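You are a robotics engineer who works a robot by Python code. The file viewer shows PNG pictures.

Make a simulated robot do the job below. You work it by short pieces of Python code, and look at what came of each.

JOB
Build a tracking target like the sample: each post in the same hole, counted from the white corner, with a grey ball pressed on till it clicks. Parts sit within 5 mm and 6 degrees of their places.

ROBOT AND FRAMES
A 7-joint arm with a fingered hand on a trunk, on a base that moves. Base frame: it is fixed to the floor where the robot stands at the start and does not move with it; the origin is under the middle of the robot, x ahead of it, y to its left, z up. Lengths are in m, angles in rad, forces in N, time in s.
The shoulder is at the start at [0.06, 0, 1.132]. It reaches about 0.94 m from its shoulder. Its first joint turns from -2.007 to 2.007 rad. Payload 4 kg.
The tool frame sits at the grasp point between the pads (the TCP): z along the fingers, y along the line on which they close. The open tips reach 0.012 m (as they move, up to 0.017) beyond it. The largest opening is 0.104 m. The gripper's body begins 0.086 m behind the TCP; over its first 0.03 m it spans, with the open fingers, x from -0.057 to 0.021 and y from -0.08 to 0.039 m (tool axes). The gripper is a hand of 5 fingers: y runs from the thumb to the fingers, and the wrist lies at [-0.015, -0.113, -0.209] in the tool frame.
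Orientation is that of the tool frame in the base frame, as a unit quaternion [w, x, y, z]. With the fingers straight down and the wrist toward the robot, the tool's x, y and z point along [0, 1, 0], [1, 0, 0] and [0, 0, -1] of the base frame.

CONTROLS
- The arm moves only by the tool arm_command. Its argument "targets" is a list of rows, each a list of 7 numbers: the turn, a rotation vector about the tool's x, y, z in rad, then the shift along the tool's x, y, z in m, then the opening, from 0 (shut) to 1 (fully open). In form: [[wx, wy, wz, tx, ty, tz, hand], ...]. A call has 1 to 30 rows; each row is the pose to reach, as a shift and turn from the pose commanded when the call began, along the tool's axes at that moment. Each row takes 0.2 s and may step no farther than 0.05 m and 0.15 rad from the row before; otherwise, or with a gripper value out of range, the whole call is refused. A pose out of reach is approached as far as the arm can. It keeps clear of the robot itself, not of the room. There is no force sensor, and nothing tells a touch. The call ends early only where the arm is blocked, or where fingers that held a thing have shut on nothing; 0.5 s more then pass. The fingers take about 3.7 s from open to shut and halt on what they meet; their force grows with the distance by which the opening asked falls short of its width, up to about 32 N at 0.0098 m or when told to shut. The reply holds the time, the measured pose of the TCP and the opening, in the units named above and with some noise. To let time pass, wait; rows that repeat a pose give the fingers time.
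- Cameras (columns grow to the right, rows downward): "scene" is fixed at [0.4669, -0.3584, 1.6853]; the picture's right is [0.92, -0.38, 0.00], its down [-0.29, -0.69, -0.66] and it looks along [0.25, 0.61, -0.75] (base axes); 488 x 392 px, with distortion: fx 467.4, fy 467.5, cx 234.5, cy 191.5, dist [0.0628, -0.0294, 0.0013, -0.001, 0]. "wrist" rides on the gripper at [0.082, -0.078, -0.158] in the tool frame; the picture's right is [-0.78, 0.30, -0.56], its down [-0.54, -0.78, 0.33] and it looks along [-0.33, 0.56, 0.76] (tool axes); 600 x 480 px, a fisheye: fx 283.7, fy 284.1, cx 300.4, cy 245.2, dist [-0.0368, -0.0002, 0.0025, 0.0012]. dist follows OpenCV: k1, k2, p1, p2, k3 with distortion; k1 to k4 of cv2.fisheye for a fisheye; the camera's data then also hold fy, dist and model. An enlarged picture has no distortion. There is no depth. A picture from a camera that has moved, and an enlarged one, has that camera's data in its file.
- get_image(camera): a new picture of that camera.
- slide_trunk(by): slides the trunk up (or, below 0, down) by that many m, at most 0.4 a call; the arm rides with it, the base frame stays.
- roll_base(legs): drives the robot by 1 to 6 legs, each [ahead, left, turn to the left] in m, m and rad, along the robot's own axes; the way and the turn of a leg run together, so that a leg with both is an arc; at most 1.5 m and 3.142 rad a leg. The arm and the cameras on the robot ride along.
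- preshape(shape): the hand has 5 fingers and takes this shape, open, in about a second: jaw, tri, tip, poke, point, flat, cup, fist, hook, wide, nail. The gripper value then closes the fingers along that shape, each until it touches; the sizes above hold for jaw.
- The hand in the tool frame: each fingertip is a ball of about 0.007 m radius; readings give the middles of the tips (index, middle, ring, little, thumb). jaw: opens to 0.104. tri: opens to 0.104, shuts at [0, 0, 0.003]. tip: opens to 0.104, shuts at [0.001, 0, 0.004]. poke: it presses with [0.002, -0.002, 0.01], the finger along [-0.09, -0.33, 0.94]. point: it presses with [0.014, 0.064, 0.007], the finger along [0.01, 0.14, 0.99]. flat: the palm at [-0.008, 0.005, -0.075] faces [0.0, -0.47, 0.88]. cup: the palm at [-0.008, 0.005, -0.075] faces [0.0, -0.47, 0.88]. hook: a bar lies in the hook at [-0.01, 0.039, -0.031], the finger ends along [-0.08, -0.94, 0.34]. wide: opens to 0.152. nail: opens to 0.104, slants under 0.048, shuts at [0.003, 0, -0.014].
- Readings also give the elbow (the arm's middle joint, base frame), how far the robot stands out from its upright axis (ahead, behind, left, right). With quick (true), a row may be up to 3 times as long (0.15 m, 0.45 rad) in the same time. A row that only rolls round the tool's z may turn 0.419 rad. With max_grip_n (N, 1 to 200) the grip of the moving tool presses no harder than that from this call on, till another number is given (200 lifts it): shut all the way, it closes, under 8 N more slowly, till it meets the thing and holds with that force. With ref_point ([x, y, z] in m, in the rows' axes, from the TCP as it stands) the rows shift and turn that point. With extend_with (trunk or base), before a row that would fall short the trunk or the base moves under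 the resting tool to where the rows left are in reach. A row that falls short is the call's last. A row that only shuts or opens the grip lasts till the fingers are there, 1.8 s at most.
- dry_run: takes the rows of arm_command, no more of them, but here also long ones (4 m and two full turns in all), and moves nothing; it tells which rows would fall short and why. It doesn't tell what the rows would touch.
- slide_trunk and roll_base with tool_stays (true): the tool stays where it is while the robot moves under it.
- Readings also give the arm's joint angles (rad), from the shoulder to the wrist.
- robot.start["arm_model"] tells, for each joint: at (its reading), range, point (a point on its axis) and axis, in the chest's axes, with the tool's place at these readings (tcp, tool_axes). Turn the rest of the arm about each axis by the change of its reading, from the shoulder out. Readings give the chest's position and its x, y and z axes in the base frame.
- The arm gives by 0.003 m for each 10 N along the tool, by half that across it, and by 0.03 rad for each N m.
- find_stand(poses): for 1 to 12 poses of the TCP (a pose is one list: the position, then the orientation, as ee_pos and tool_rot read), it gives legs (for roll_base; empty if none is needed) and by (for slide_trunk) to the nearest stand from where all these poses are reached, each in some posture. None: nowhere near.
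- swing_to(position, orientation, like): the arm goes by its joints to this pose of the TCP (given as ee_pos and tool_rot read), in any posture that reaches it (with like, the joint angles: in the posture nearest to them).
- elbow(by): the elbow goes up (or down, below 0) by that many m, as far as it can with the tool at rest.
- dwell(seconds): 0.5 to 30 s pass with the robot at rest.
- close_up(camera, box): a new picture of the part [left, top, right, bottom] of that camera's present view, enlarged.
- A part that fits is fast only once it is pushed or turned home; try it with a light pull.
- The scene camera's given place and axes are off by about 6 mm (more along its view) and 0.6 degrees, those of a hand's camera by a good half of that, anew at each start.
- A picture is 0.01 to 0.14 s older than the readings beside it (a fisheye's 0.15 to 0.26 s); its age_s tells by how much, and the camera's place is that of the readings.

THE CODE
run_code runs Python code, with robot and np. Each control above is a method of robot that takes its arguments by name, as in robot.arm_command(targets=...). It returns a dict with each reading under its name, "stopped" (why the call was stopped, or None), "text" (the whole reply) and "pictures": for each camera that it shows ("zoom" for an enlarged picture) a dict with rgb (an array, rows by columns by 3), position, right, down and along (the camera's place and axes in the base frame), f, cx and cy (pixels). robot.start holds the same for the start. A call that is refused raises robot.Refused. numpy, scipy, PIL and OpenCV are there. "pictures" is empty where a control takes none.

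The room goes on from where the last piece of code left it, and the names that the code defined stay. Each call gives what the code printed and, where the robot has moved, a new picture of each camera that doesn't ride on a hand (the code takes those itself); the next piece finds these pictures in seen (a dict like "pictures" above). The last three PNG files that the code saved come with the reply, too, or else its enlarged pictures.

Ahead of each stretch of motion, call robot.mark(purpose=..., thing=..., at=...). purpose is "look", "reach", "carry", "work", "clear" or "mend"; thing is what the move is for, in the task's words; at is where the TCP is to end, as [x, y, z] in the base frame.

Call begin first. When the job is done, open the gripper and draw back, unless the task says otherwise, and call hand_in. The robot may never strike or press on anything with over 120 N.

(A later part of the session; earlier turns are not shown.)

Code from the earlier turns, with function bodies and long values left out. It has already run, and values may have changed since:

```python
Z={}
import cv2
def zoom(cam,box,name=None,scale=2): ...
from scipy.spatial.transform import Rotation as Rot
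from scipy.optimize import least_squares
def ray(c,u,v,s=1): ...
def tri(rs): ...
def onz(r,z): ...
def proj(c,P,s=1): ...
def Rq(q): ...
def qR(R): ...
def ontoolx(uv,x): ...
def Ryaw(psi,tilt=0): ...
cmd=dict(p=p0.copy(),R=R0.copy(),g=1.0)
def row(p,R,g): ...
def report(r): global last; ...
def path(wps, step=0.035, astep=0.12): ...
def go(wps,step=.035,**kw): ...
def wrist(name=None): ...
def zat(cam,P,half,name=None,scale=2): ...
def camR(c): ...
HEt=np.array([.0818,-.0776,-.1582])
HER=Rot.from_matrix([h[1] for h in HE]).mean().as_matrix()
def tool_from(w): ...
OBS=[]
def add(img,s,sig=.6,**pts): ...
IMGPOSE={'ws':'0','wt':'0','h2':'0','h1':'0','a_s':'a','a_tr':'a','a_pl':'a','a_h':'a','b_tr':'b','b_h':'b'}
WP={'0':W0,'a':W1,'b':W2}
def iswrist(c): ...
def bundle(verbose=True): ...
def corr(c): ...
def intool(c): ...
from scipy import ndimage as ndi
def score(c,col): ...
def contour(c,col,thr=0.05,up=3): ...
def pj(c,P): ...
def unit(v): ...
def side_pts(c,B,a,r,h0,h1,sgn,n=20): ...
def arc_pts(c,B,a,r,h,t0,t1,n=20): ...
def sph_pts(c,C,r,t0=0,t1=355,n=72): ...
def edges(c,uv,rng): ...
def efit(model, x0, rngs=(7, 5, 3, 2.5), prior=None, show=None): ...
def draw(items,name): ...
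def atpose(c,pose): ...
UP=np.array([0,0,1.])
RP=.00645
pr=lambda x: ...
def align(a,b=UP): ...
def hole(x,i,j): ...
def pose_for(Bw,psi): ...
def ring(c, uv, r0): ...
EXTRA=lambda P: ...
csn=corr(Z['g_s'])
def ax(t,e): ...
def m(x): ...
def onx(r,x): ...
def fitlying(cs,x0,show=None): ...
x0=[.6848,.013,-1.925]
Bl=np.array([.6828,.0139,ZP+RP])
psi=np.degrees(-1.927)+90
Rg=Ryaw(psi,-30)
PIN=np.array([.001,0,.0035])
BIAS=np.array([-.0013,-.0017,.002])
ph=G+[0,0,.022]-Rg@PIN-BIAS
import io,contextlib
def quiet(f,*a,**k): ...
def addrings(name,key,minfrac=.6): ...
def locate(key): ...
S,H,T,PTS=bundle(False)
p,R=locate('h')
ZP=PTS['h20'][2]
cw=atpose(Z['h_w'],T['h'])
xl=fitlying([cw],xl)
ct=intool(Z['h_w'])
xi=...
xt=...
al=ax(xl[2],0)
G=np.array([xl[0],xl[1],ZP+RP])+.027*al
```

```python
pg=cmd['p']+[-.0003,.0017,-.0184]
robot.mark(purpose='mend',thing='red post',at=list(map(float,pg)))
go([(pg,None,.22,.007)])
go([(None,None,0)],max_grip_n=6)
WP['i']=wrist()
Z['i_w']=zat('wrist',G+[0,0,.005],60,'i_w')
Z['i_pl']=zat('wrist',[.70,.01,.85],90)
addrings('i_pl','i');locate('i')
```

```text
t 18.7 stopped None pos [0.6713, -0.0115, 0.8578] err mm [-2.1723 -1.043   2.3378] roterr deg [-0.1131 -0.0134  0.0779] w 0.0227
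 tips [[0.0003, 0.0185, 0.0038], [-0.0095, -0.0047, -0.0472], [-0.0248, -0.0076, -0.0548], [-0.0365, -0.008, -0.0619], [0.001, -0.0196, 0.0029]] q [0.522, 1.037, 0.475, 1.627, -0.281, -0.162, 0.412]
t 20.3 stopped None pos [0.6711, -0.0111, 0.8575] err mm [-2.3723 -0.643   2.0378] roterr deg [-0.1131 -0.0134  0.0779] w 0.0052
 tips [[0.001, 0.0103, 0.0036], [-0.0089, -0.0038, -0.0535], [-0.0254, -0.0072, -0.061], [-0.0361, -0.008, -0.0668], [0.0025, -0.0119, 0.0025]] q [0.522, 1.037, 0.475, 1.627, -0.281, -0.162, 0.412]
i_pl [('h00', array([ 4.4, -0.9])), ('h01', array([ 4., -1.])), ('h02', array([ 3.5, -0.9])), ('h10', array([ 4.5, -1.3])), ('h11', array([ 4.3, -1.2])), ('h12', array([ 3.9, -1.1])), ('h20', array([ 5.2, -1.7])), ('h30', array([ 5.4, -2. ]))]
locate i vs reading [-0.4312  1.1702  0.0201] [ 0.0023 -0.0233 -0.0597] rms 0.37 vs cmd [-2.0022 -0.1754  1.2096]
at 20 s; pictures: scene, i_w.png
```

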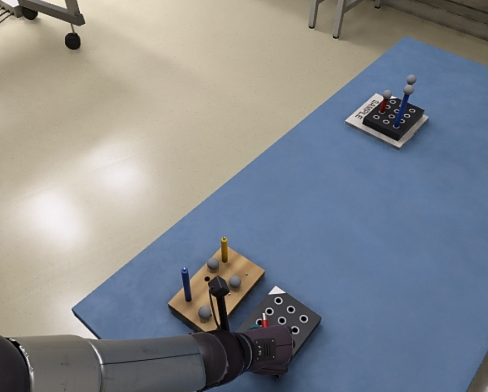

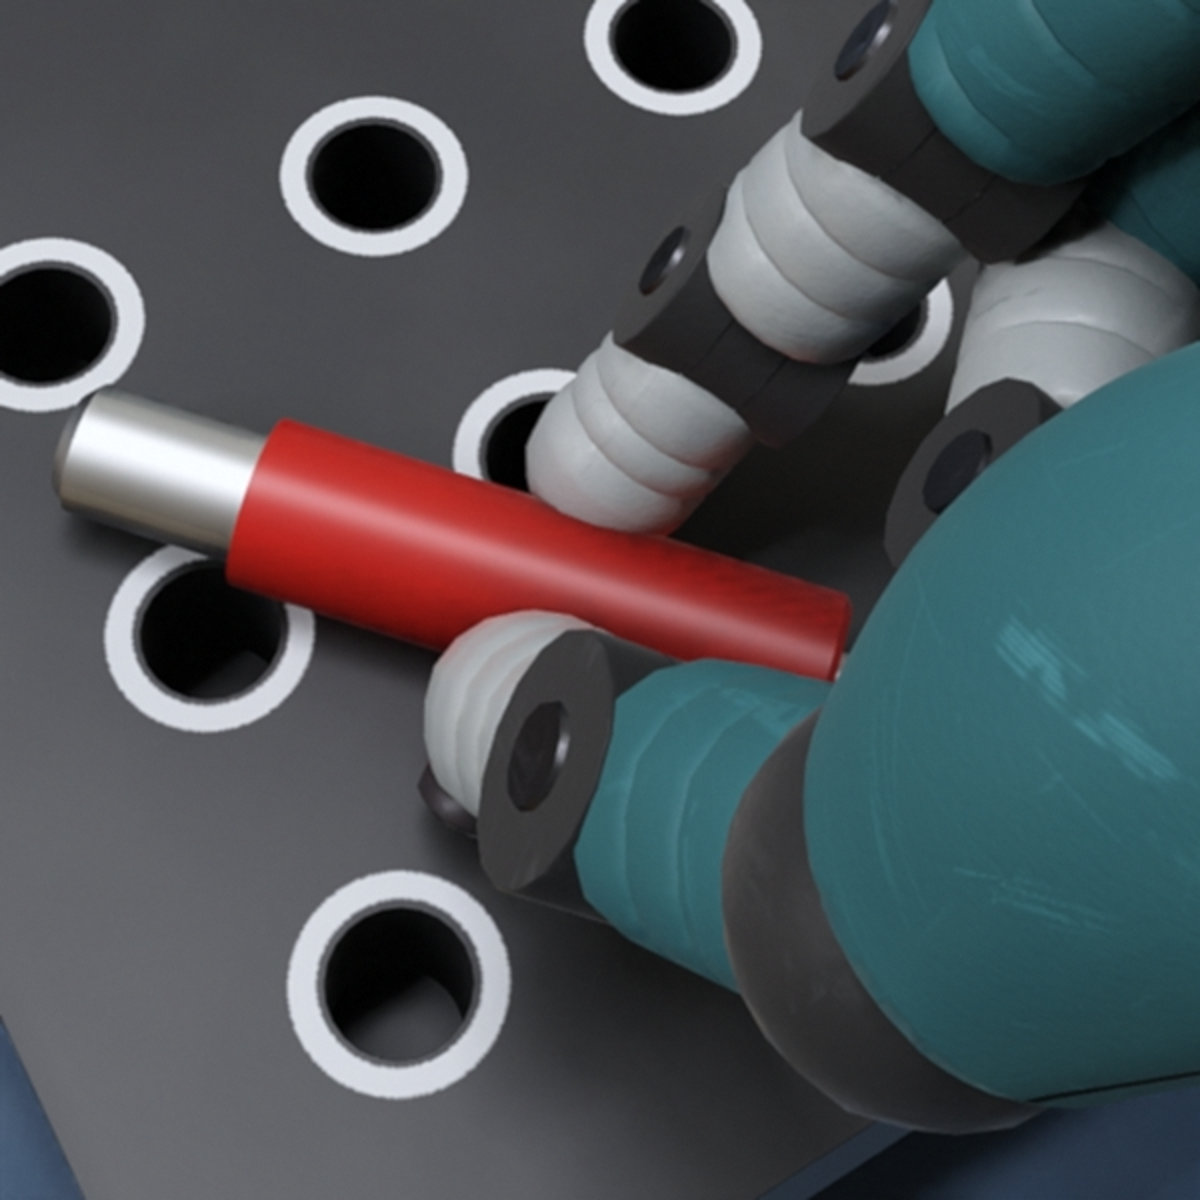

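```python
def intoolpose(c,key):
    if iswrist(c): return intool(c)
    c=corr(c);p,R=T[key];c['position']=R.T@(c['position']-p)
    for k in('right','down','along'): c[k]=R.T@c[k]
    return c
its=[]
for key,w,s,x0 in[('c','c_tr','c_h',[0,-.0222,.003]),('b','b_tr','b_h',[0,-.026,.003]),('a','a_tr','a_h',[0,-.0385,.003])]:
    a,b=intoolpose(Z[w],key),intoolpose(Z[s],key)
    m=lambda x:[(a,sph_pts(a,x[:3],x[3],170,280,30)),(b,sph_pts(b,x[:3],x[3],-10,90,30))]
    x=efit(m,[*x0,.0074],rngs=(6,4,3))
    if key=='c': its+=m(x)
draw(its,'fit')
ct=intool(Z['i_w'])
xi=efit(lambda x:[(ct,sph_pts(ct,x[:3],x[3],20,215,30))],[.001,.0103,.0036,.0064],rngs=(9,7,4,3),prior=lambda x:[(x[2]-.0036)/1e-4])
xt=efit(lambda x:[(ct,sph_pts(ct,x[:3],x[3],160,280,30))],[.002,-.0115,.0025,.0075],rngs=(12,7,4,3),prior=lambda x:[(x[2]-.0025)/1e-4])
draw([(ct,sph_pts(ct,xi[:3],xi[3])),(ct,sph_pts(ct,xt[:3],xt[3]))],'fit2')
cw=atpose(Z['i_w'],T['i']);xl=fitlying([cw],xl+[-.001,0,0]);p,R=T['i'];al=ax(xl[2],0);Bl=np.array([xl[0],xl[1],ZP+RP]);sd=np.cross(UP,al)
for x in(xi,xt): d=p+R@x[:3]-Bl;print(np.array([d@al,d@sd,d[2]])*1e3)
```

```text
fit [ 0.0018 -0.0203  0.0061  0.0048] sd(1px) [0.2481 0.4266 0.7738 0.4521] med 0.42 n 60
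fit [ 0.0006 -0.0253  0.0024  0.0073] sd(1px) [0.1622 0.273  0.4696 0.2654] med 0.37 n 60
fit [-0.0002 -0.0369  0.0019  0.0074] sd(1px) [0.1805 0.2993 0.6785 0.3933] med 0.22 n 57
fit [0.0023 0.0139 0.0036 0.0087] sd(1px) [0.1315 0.2302 0.1    0.1384] med 0.9 n 28
fit [ 0.0025 -0.0118  0.0025  0.0074] sd(1px) [0.2697 0.1062 0.1    0.215 ] med 0.29 n 31
fit [ 0.6798  0.0163 -1.9045] sd(1px) [0.1091 0.0646 4.1687] med 0.3 n 38
[24.6459 14.8773  2.1846]
[ 24.5702 -10.8357   3.263 ]
at 20 s; pictures: fit.png, fit2.png
```

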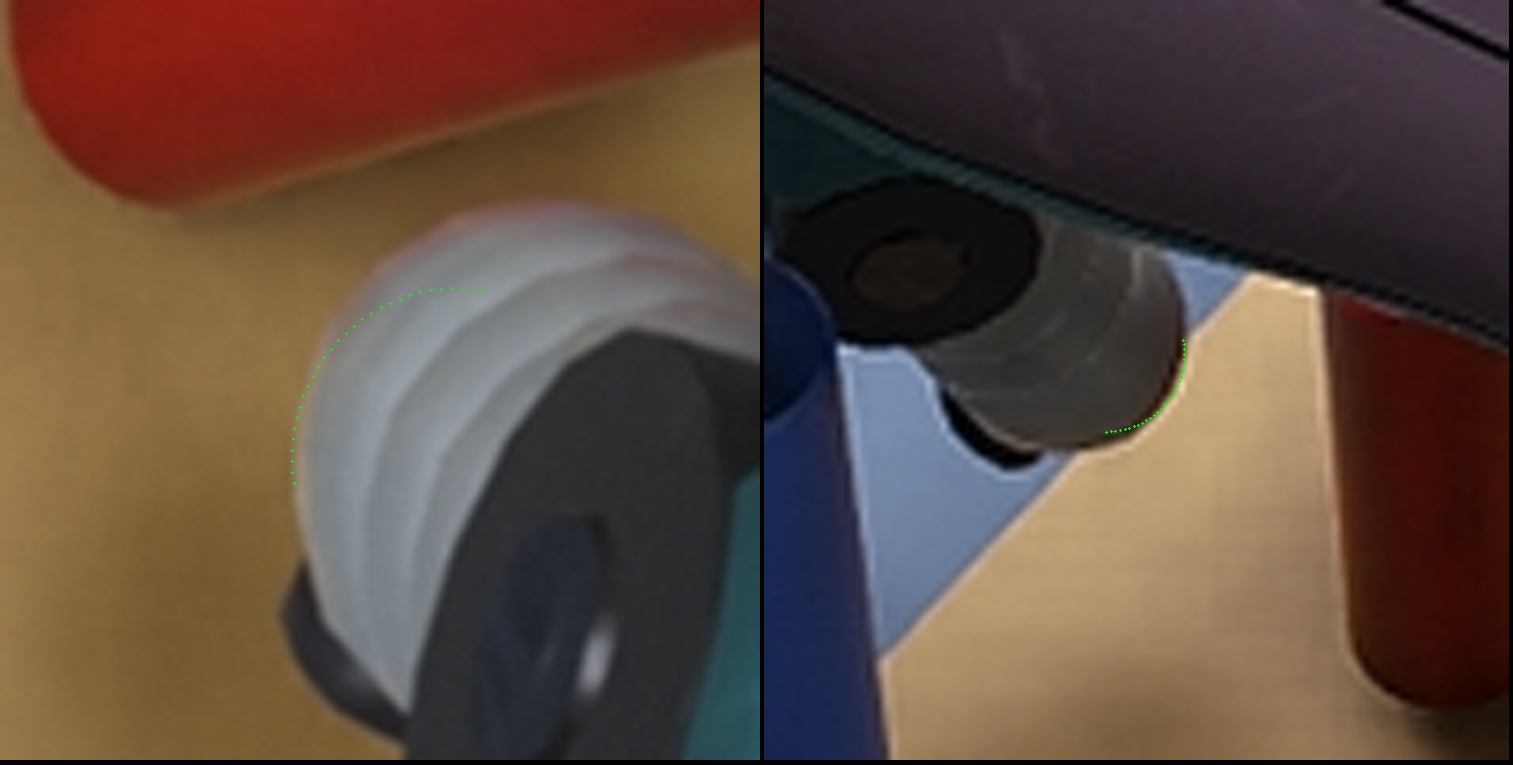

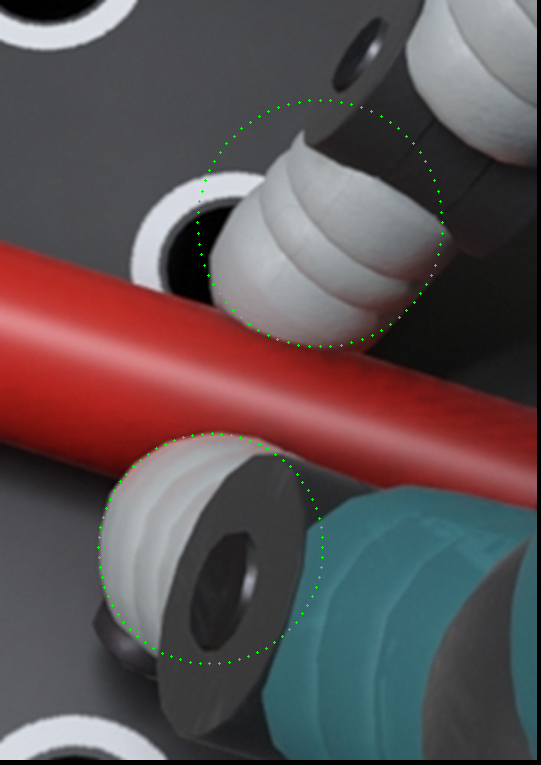

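```python
pg=cmd['p']+[-.001,0,-.0032]
robot.mark(purpose='mend',thing='red post',at=list(map(float,pg)))
go([(None,None,.15),(pg,None,.15,-2)])
go([(None,None,0)],max_grip_n=5)
WP['j']=wrist()
Z['j_w']=zat('wrist',G+[0,0,.005],60,'j_w')
Z['j_pl']=zat('wrist',[.70,.01,.85],90)
addrings('j_pl','j');p,R=locate('j')
cw=atpose(Z['j_w'],T['j']);xl=fitlying([cw],xl);al=ax(xl[2],0);Bl=np.array([xl[0],xl[1],ZP+RP]);sd=np.cross(UP,al)
for i in(0,4): d=p+R@last['fingertips'][i]-Bl;print(np.array([d@al,d@sd,d[2]])*1e3)
```

```text
t 22.4 stopped None pos [0.6704, -0.0114, 0.8549] err mm [-2.0723 -0.943   2.6378] roterr deg [-0.0819  0.2777  0.2512] w 0.017
 tips [[0.0023, 0.0098, 0.0031], [-0.0074, -0.0032, -0.0533], [-0.0256, -0.0069, -0.0616], [-0.0361, -0.0071, -0.0673], [0.0025, -0.014, 0.0016]] q [0.524, 1.04, 0.475, 1.627, -0.283, -0.162, 0.41]
t 22.9 stopped None pos [0.6705, -0.0116, 0.8552] err mm [-1.9723 -1.143   2.9378] roterr deg [-0.0819  0.2777  0.2512] w 0.0138
 tips [[0.001, 0.0093, 0.003], [-0.0078, -0.0029, -0.0571], [-0.0252, -0.0056, -0.0643], [-0.0362, -0.0058, -0.0692], [0.0028, -0.0138, 0.0034]] q [0.525, 1.04, 0.476, 1.625, -0.283, -0.161, 0.41]
j_pl [('h00', array([ 1.8, -2.5])), ('h01', array([ 1.7, -2.7])), ('h02', array([ 1.6, -2.7])), ('h10', array([ 1.7, -2.7])), ('h11', array([ 2. , -2.8])), ('h12', array([ 2.1, -2.8])), ('h20', array([ 2.4, -2.8])), ('h30', array([ 2.7, -2.9]))]
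locate j vs reading [-0.4293  0.5465 -0.7342] [ 0.0206  0.0009 -0.053 ] rms 0.33 vs cmd [-2.4038 -0.7092  3.0705]
fit [ 0.6792  0.0167 -1.9461] sd(1px) [0.0825 0.0605 4.2307] med 0.26 n 42
[26.6772 10.9441  0.7038]
[ 25.4713 -12.1898   1.317 ]
at 23 s; pictures: scene, j_w.png
```

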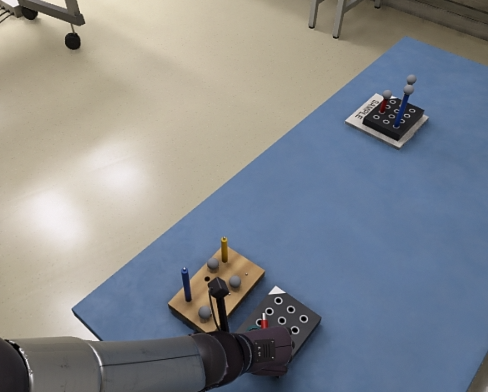

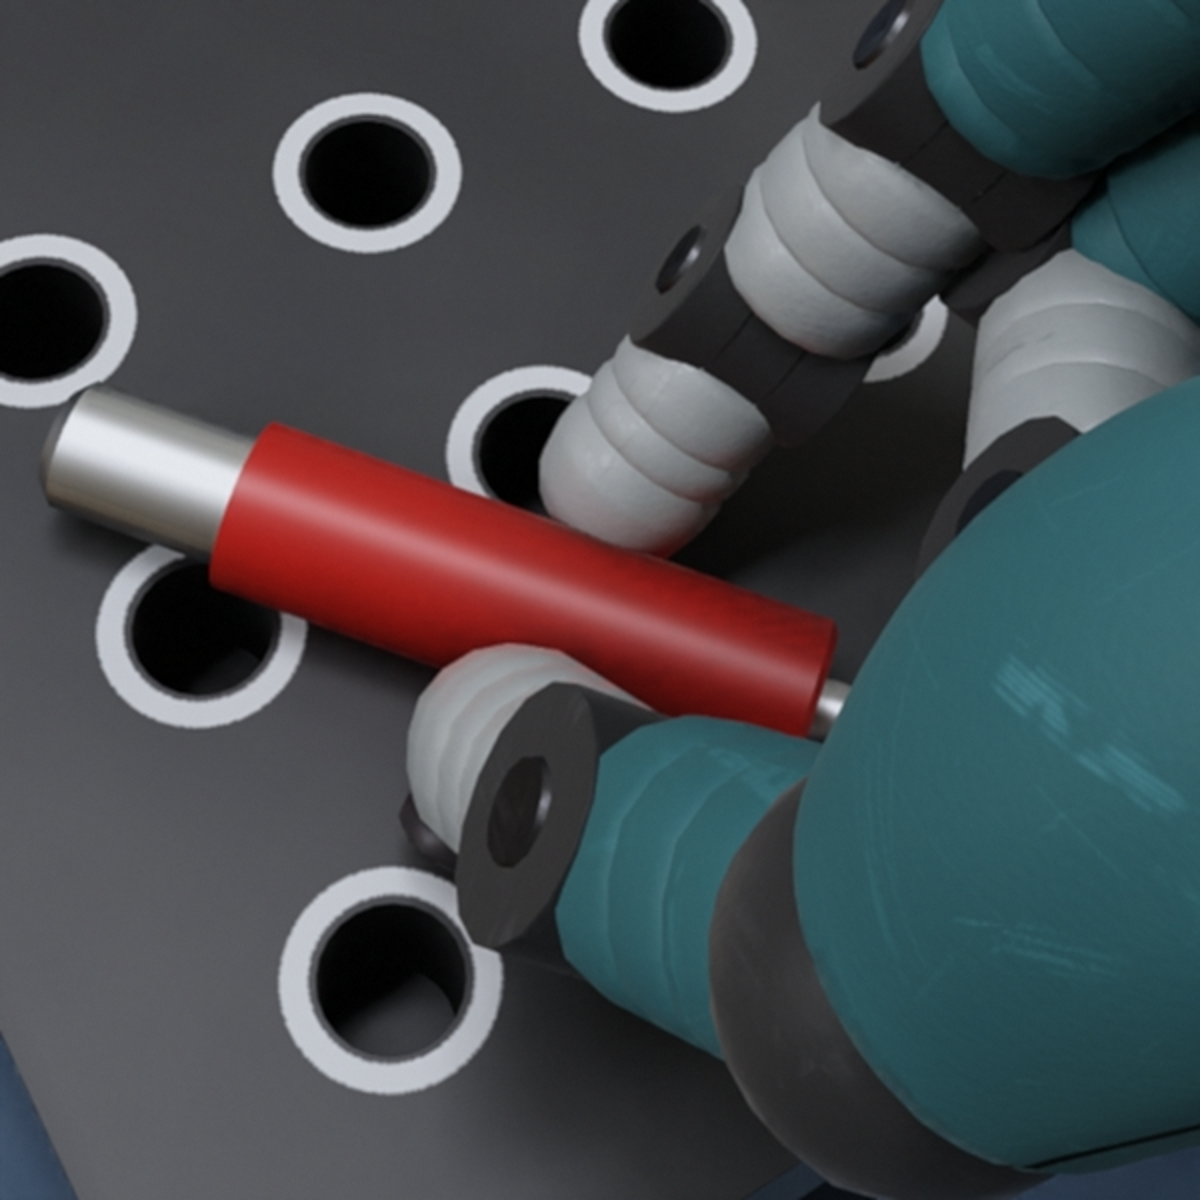

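```python
robot.mark(purpose='mend',thing='red post',at=list(map(float,pg+[0,0,.016])))
go([(None,None,0,-1),(pg+[0,0,.006],None,0,.003),(pg+[0,0,.016],None,0,.005)])
WP['k']=wrist()
Z['k_w']=zat('wrist',G+[0,0,.018],60,'k_w')
Z['k_s']=zoom('scene',[225,285,305,349],'k_s')
```

```text
t 24.8 stopped stopped in row 5: the held thing left the tool; the commanded pose is now the measured one pos [0.6709, -0.0115, 0.869] err mm [-1.5723 -1.043   0.7378] roterr deg [-0.2914 -0.0026  0.1613] w 0.0001
 tips [[0.0018, 0.007, 0.0042], [-0.0087, -0.0034, -0.0472], [-0.0249, -0.0072, -0.0545], [-0.0352, -0.0076, -0.0618], [-0.0009, -0.0077, 0.0032]] q [0.529, 1.007, 0.482, 1.639, -0.276, -0.147, 0.414]
time_s: 24.8
ee_pos: [0.6709, -0.0115, 0.869]
tool_rot: [-0.146, 0.793, 0.553, 0.211]
width: 0.0001
shape: tip
fingertips: [[0.0018, 0.007, 0.0042], [-0.0087, -0.0034, -0.0472], [-0.0249, -0.0072, -0.0545], [-0.0352, -0.0076, -0.0618], [-0.0009, -0.0077, 0.0032]]
joint angles: [0.529, 1.007, 0.482, 1.639, -0.276, -0.147, 0.414]
elbow: [0.3163, -0.1486, 1.3183]
joints allow a turn about the tool's z of: [2.967, -1.047]
trunk travel left (down, up): [-0.712, 0.278]
robot x, y, heading: [-0.0001, -0.0005, -0.001]
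stands out: [0.706, 0.276, 0.276, 0.276]
chest position: [0.0018, 0.0012, 1.1309]
chest axes: [[1.0, 0.0, -0.0018], [0.0, 1.0, 0.0], [0.0018, 0.0, 1.0]]
stopped in row 5: the held thing left the tool; the commanded pose is now the measured one
at 25 s; pictures: scene, k_w.png, k_s.png
```

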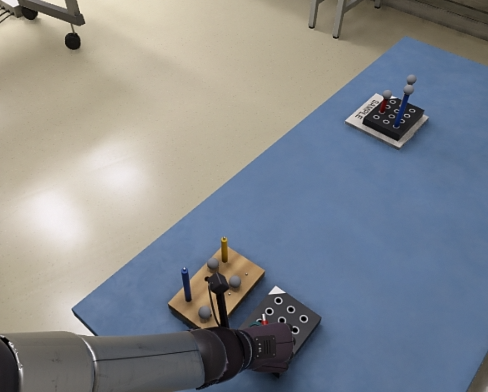

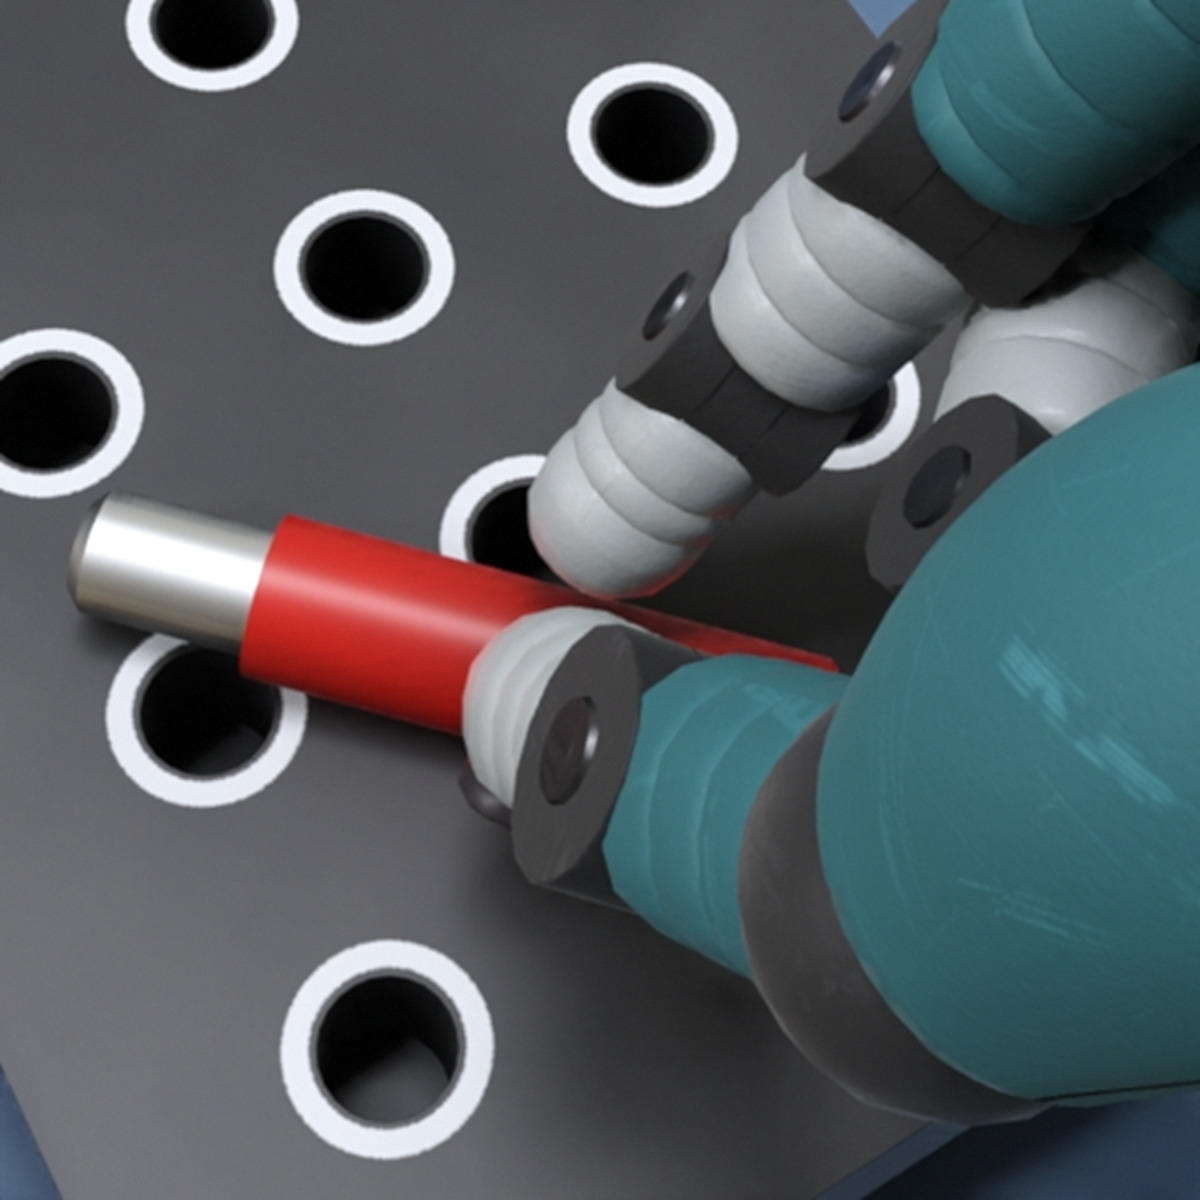

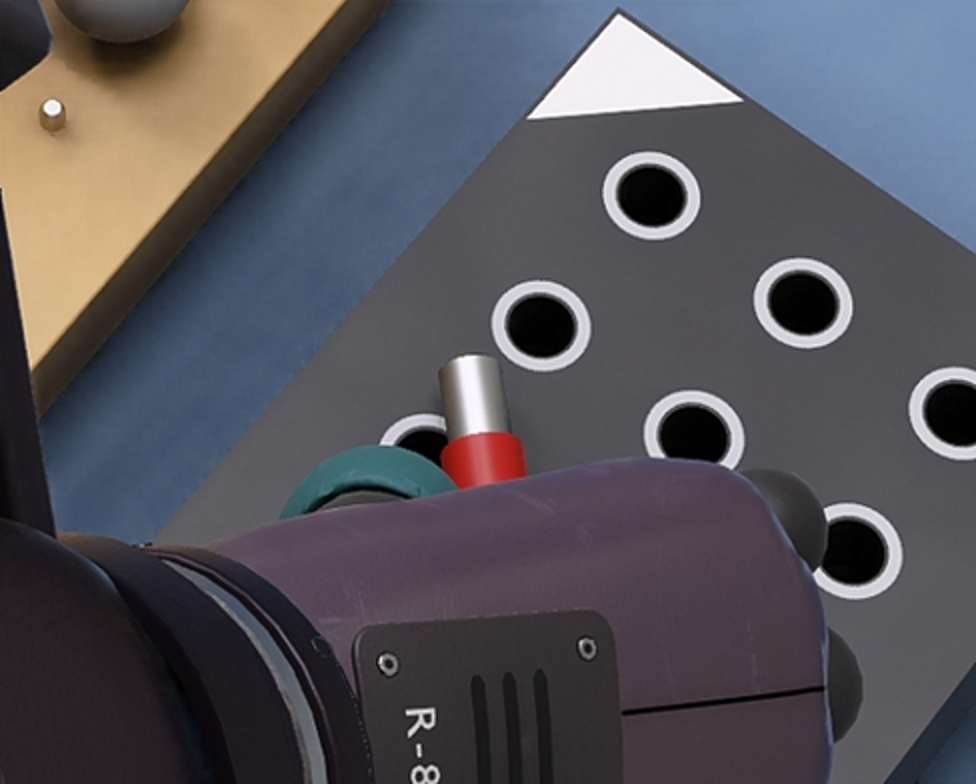

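```python
def resync():
    p,R=tool_from(wrist()); cmd['p']=(p+np.array(last['ee_pos']))/2; cmd['R']=R
resync()
Z['k_pl']=zat('wrist',[.70,.01,.85],90);addrings('k_pl','k');locate('k')
xl=fitlying([atpose(Z['k_w'],T['k'])],[.6795,.015,-1.88]);al=ax(xl[2],0);Bl=np.array([xl[0],xl[1],ZP+RP])
G=Bl+.033*al;psi=np.degrees(xl[2])+90;Rg=Ryaw(psi,-14)
robot.mark(purpose='mend',thing='red post',at=list(map(float,G-Rg@np.array([.003,0,-.014]))))
go([([G[0],G[1]+.001,.880],Rg,.1,-3)])
r=robot.preshape(shape='nail');cmd['g']=1.;report(r)
go([(None,None,.25),(None,None,.25)])
WP['l']=wrist()
Z['l_w']=zat('wrist',G+[0,0,.03],65,'l_w')
Z['l_pl']=zat('wrist',[.70,.01,.85],90)
Z['l_s']=zoom('scene',[170,235,330,385],'l_s')
```

```text
k_pl [('h00', array([2.6, 1.5])), ('h01', array([2.5, 1.2])), ('h02', array([2.4, 1. ])), ('h10', array([2.7, 1.5])), ('h11', array([2.9, 1.2])), ('h12', array([2.9, 1.1])), ('h20', array([3.4, 1.7])), ('h30', array([3.9, 1.8]))]
locate k vs reading [ 0.4629  0.8562 -0.1693] [ 0.0122 -0.0159 -0.0808] rms 0.33 vs cmd [ 0.1756  0.5807 -0.446 ]
fit [ 0.679   0.0153 -1.8551] sd(1px) [0.1267 0.0706 4.7635] med 0.28 n 39
t 26.0 stopped None pos [0.6704, -0.0164, 0.8799] err mm [ 0.623  -1.0308 -0.1   ] roterr deg [ 0.1574  0.2053 -0.2413] w 0.0128
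 tips [[0.0013, 0.0114, 0.0028], [-0.0091, -0.0035, -0.0473], [-0.0249, -0.0072, -0.0545], [-0.0352, -0.0076, -0.0618], [-0.0001, -0.0134, 0.0019]] q [0.194, 0.878, 0.136, 1.606, -0.18, -0.016, 0.408]
t 26.9 stopped None pos [0.6703, -0.0159, 0.8799] err mm [ 0.523  -0.5308 -0.1   ] roterr deg [ 0.1121  0.0292 -0.0786] w 0.1036
 tips [[0.0003, 0.0577, 0.0032], [-0.0086, -0.0041, -0.0469], [-0.0249, -0.0072, -0.0545], [-0.0352, -0.0076, -0.0618], [0.0003, -0.059, 0.0019]] q [0.194, 0.878, 0.134, 1.606, -0.18, -0.016, 0.408]
t 28.9 stopped None pos [0.6703, -0.0159, 0.8799] err mm [ 0.523  -0.5308 -0.1   ] roterr deg [ 0.1121  0.0292 -0.0786] w 0.0264
 tips [[0.0029, 0.0189, -0.0144], [-0.0085, -0.0042, -0.0476], [-0.0252, -0.0076, -0.0557], [-0.0352, -0.0076, -0.0618], [0.0016, -0.0207, -0.0152]] q [0.194, 0.878, 0.134, 1.606, -0.18, -0.016, 0.408]
at 29 s; pictures: scene, l_w.png, l_s.png
```

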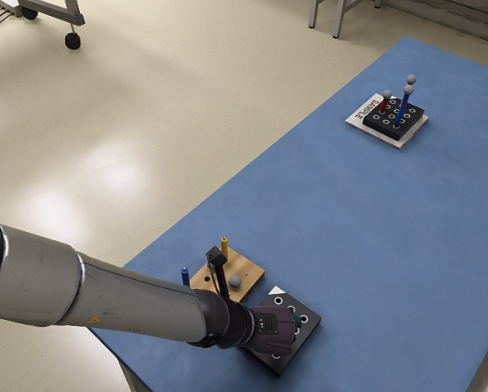

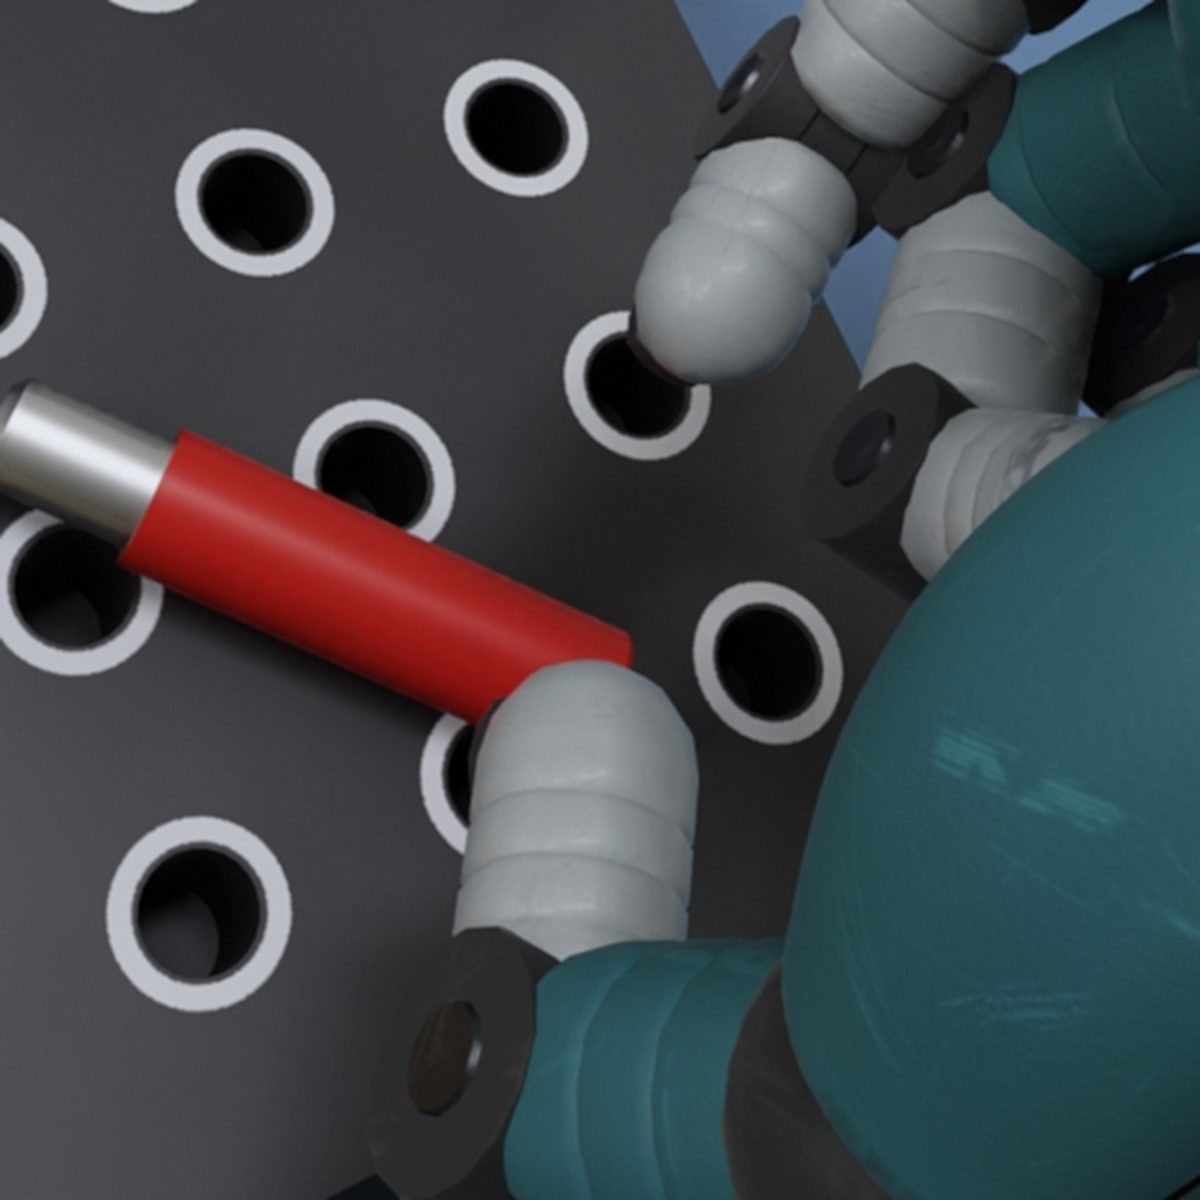

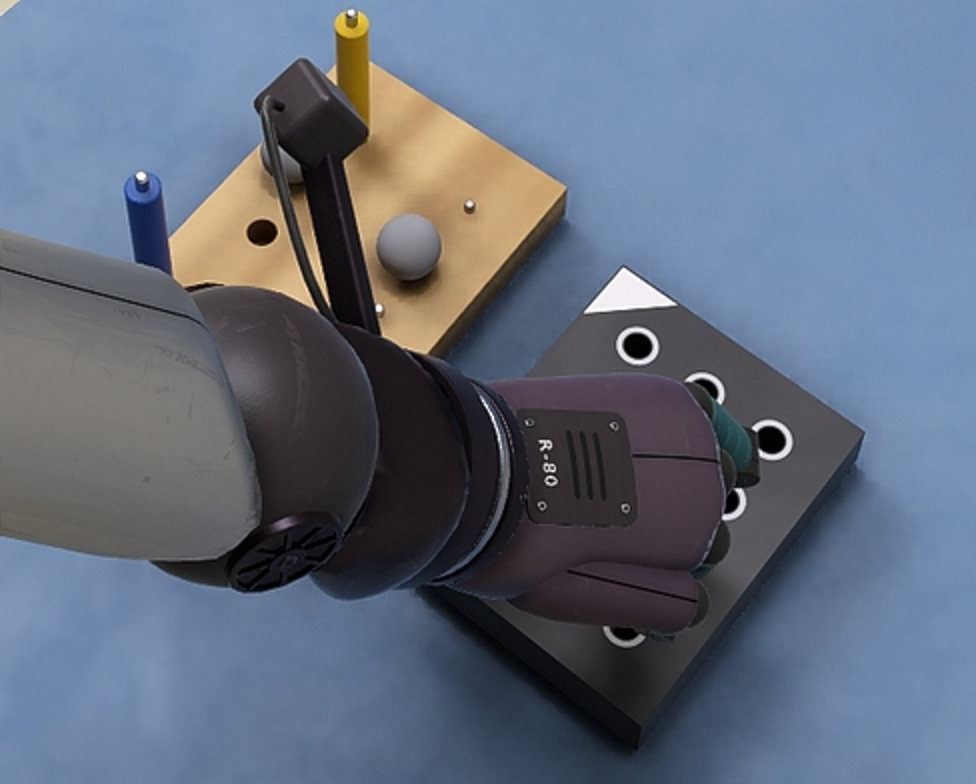

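```python
addrings('l_pl','l');IMGPOSE['l_s']='l';add('l_s',2,Ts1=(529,422),Ts2=(614,426),Ts3=(625,508),Ts4=(542,505));p,R=locate('l')
xl=fitlying([atpose(Z['l_w'],T['l'])],xl);al=ax(xl[2],0);Bl=np.array([xl[0],xl[1],ZP+RP])
PN=np.array([.0025,-.0005,-.0146])
G=Bl+.034*al;tg=np.array([G[0],G[1],ZP+.0085]);d=tg-(p+R@PN);print(d)
pg=cmd['p']+d
robot.mark(purpose='mend',thing='red post',at=list(map(float,pg)))
go([(pg+[0,0,.012],None,.23,.014),(pg,None,.23,.006),(None,None,.23,-1),(None,None,0)],max_grip_n=5)
def look_lying(k):
    global xl,al,Bl
    WP[k]=wrist()
    Z[k+'_w']=zat('wrist',cmd['p']+cmd['R']@np.array([.012,0,-.014]),55,k+'_w')
    Z[k+'_pl']=zat('wrist',[.70,.01,.85],95)
    quiet(addrings,k+'_pl',k);p,R=locate(k)
    cw=atpose(Z[k+'_w'],T[k]);xl=fitlying([cw],xl);al=ax(xl[2],0);Bl=np.array([xl[0],xl[1],ZP+RP]);sd=np.cross(UP,al)
    for i in(0,4): d=p+R@last['fingertips'][i]-Bl;print(np.array([d@al,d@sd,d[2]])*1e3)
look_lying('m')
```

```text
l_pl [('h00', array([ 2.8, -3.4])), ('h01', array([ 2.5, -3.4])), ('h02', array([ 2.2, -3.3])), ('h10', array([ 2.7, -3.7])), ('h11', array([ 2.6, -3.6])), ('h12', array([ 2.5, -3.5])), ('h20', array([ 3.2, -4.2])), ('h21', array([ 2.8, -3.9])), ('h22', array([ 2.4, -4. ])), ('h30', array([ 3.2, -4.4])), ('h32', array([ 2.6, -4.2]))]
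locate l vs reading [-1.0461  0.4194 -0.5671] [ 0.2024  0.0239 -0.0262] rms 0.49 vs cmd [-0.1159  0.395  -0.4205]
fit [ 0.679   0.0154 -1.8561] sd(1px) [0.158  0.082  5.6776] med 0.5 n 48
[ 0.0005 -0.0013 -0.0398]
t 31.7 stopped None pos [0.6688, -0.0167, 0.8396] err mm [-1.5168  0.0029 -0.5993] roterr deg [ 0.1121  0.0292 -0.0786] w 0.0077
 tips [[0.0042, 0.0092, -0.013], [-0.0084, -0.0043, -0.0529], [-0.0251, -0.0065, -0.0598], [-0.0362, -0.0079, -0.0669], [0.0026, -0.013, -0.0153]] q [0.18, 0.969, 0.115, 1.583, -0.176, -0.086, 0.403]
locate m vs reading [ 1.0579  0.2841 -0.5834] [ 0.0189  0.0022 -0.1115] rms 0.45 vs cmd [-0.617   1.0773 -1.059 ]
fit [ 0.6775  0.0161 -1.8358] sd(1px) [0.1344 0.0665 6.1329] med 0.69 n 34
[31.9149 10.0553  0.2512]
[ 33.5609 -12.1797   2.1447]
at 32 s; pictures: scene, m_w.png
```

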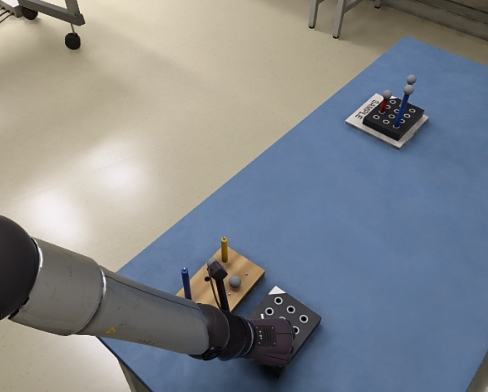

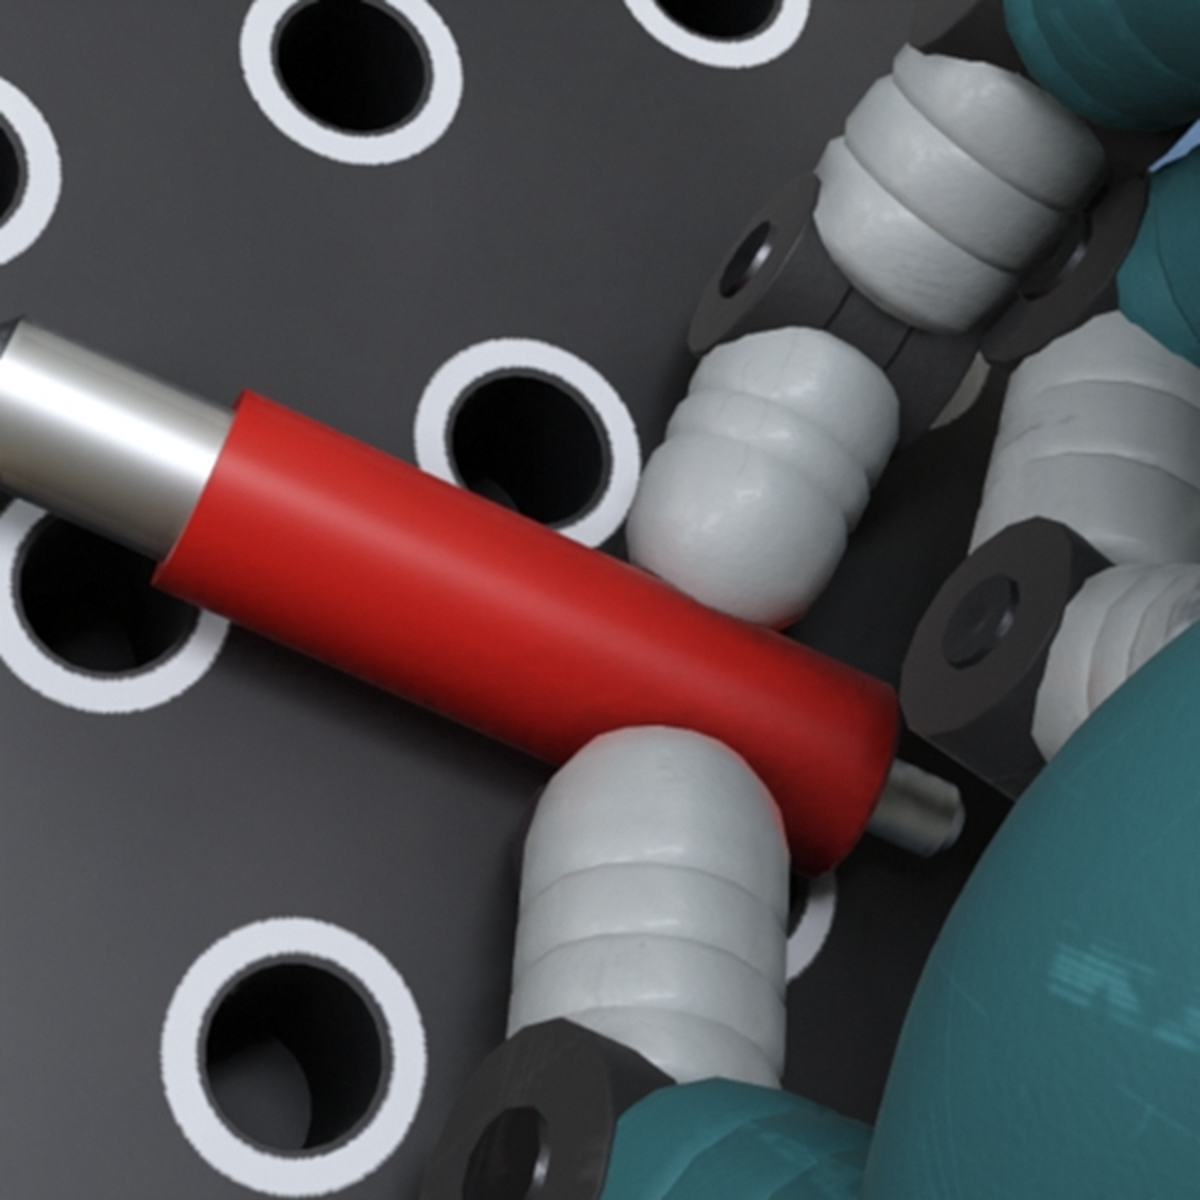

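```python
robot.mark(purpose='mend',thing='red post',at=list(map(float,pg+[0,0,.012])))
go([(pg+[0,0,.012],None,0,.006)])
look_lying('n')
```

```text
t 32.7 stopped None pos [0.6695, -0.0158, 0.8523] err mm [-0.8168  0.9029  0.1007] roterr deg [-0.0359  0.0604 -0.1725] w 0.0077
 tips [[0.0035, 0.0093, -0.014], [-0.0089, -0.0029, -0.0569], [-0.0249, -0.0055, -0.0641], [-0.036, -0.0061, -0.069], [0.0026, -0.013, -0.0153]] q [0.187, 0.942, 0.122, 1.588, -0.176, -0.061, 0.401]
locate n vs reading [-0.7477  1.0451 -1.1919] [ 0.0281  0.0005 -0.0256] rms 0.45 vs cmd [-0.1614  1.2312 -0.774 ]
fit [ 0.6784  0.0154 -1.8387] sd(1px) [0.1093 0.0909 4.8796] med 0.33 n 33
[32.121   9.5469 13.3393]
[ 32.8966 -12.7691  14.4273]
at 33 s; pictures: scene, n_w.png
```

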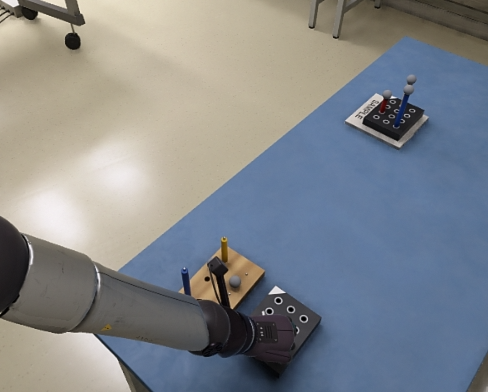

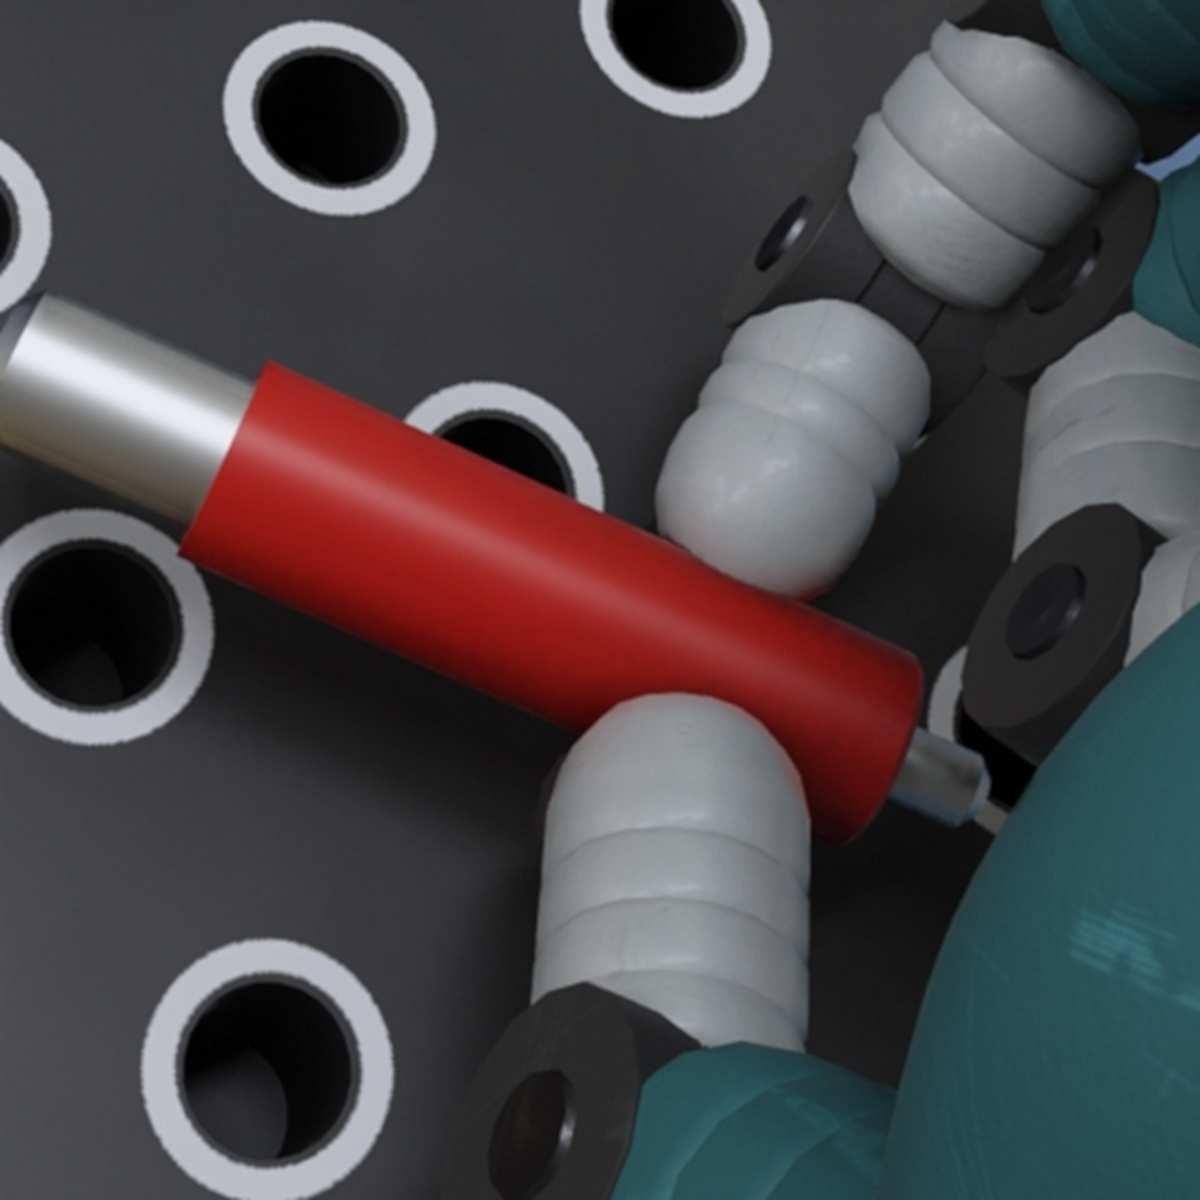

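```python
def axl(a0,u,v):
    e1=unit(np.cross(a0,[0,1,0]));e2=np.cross(a0,e1);return unit(a0+u*e1+v*e2)
ct=intool(Z['n_w']);p,R=T['m']
xm=fitlying([atpose(Z['m_w'],T['m'])],[.6775,.0161,-1.836]);a0=R.T@ax(xm[2],0);B0=R.T@(np.array([xm[0],xm[1],ZP+RP])-p);print(B0,a0)
def m(x):
    B=x[:3];a=axl(a0,*x[3:5])
    return [(ct,side_pts(ct,B,a,RP,.001,.025,s)) for s in(1,-1)]+[(ct,side_pts(ct,B,a,.005,-.012,-.001,s,10)) for s in(1,-1)]+[(ct,arc_pts(ct,B,a,RP,0,-60,60)),(ct,arc_pts(ct,B,a,RP-.0003,.045,-60,60))]
x=efit(m,[*B0,0,0],show='fit');print(axl(a0,*x[3:5]))
held=dict(B=B0,a=a0)
cs=intoolpose(Z['l_s'],'l')
def boxpts(hx,hy,z0,z1):
    o=[];t=np.linspace(-1,1,9)
    for a in(-1,1):
        for b in(-1,1):
            zz=z0 if b<0 else z1
            o+=[[u*hx,a*hy,zz] for u in t]+[[a*hx,u*hy,zz] for u in t]+[[a*hx,b*hy,(z0+z1)/2+u*(z1-z0)/2] for u in t]
    return HEt+np.array(o)@HER.T
draw([(cs,pj(cs,boxpts(.013,.013,-.028,-.004)))],'fit2')
sc=corr(robot.start['pictures']['scene'])
print([onz(ray(sc,*uv),.821) for uv in[(73,310),(150,391),(405,38)]])
print('plate bottom corner',tri([ray(atpose(Z['f_pl'],T['f']),321,64,2),ray(atpose(Z['c_tr'],T['c']),735,146,2)]))
```

```text
fit [ 0.6768  0.0163 -1.8437] sd(1px) [0.0894 0.0626 4.2625] med 0.47 n 43
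[ 0.0349 -0.0022 -0.005 ] [-0.97    0.0131 -0.2427]
fit [ 0.035  -0.0025 -0.0053 -0.0021 -0.0023] sd(1px) [ 0.291   0.341   0.6687 12.8687  7.072 ] med 0.21 n 96
[-0.9705  0.0153 -0.2406]
[array([0.3431, 0.1974, 0.821 ]), array([ 0.4441, -0.0134,  0.821 ]), array([1.5843, 0.8159, 0.821 ])]
plate bottom corner (array([0.7347, 0.0822, 0.824 ]), [0.0002, 0.0002])
at 33 s; pictures: fit.png, fit2.png
```

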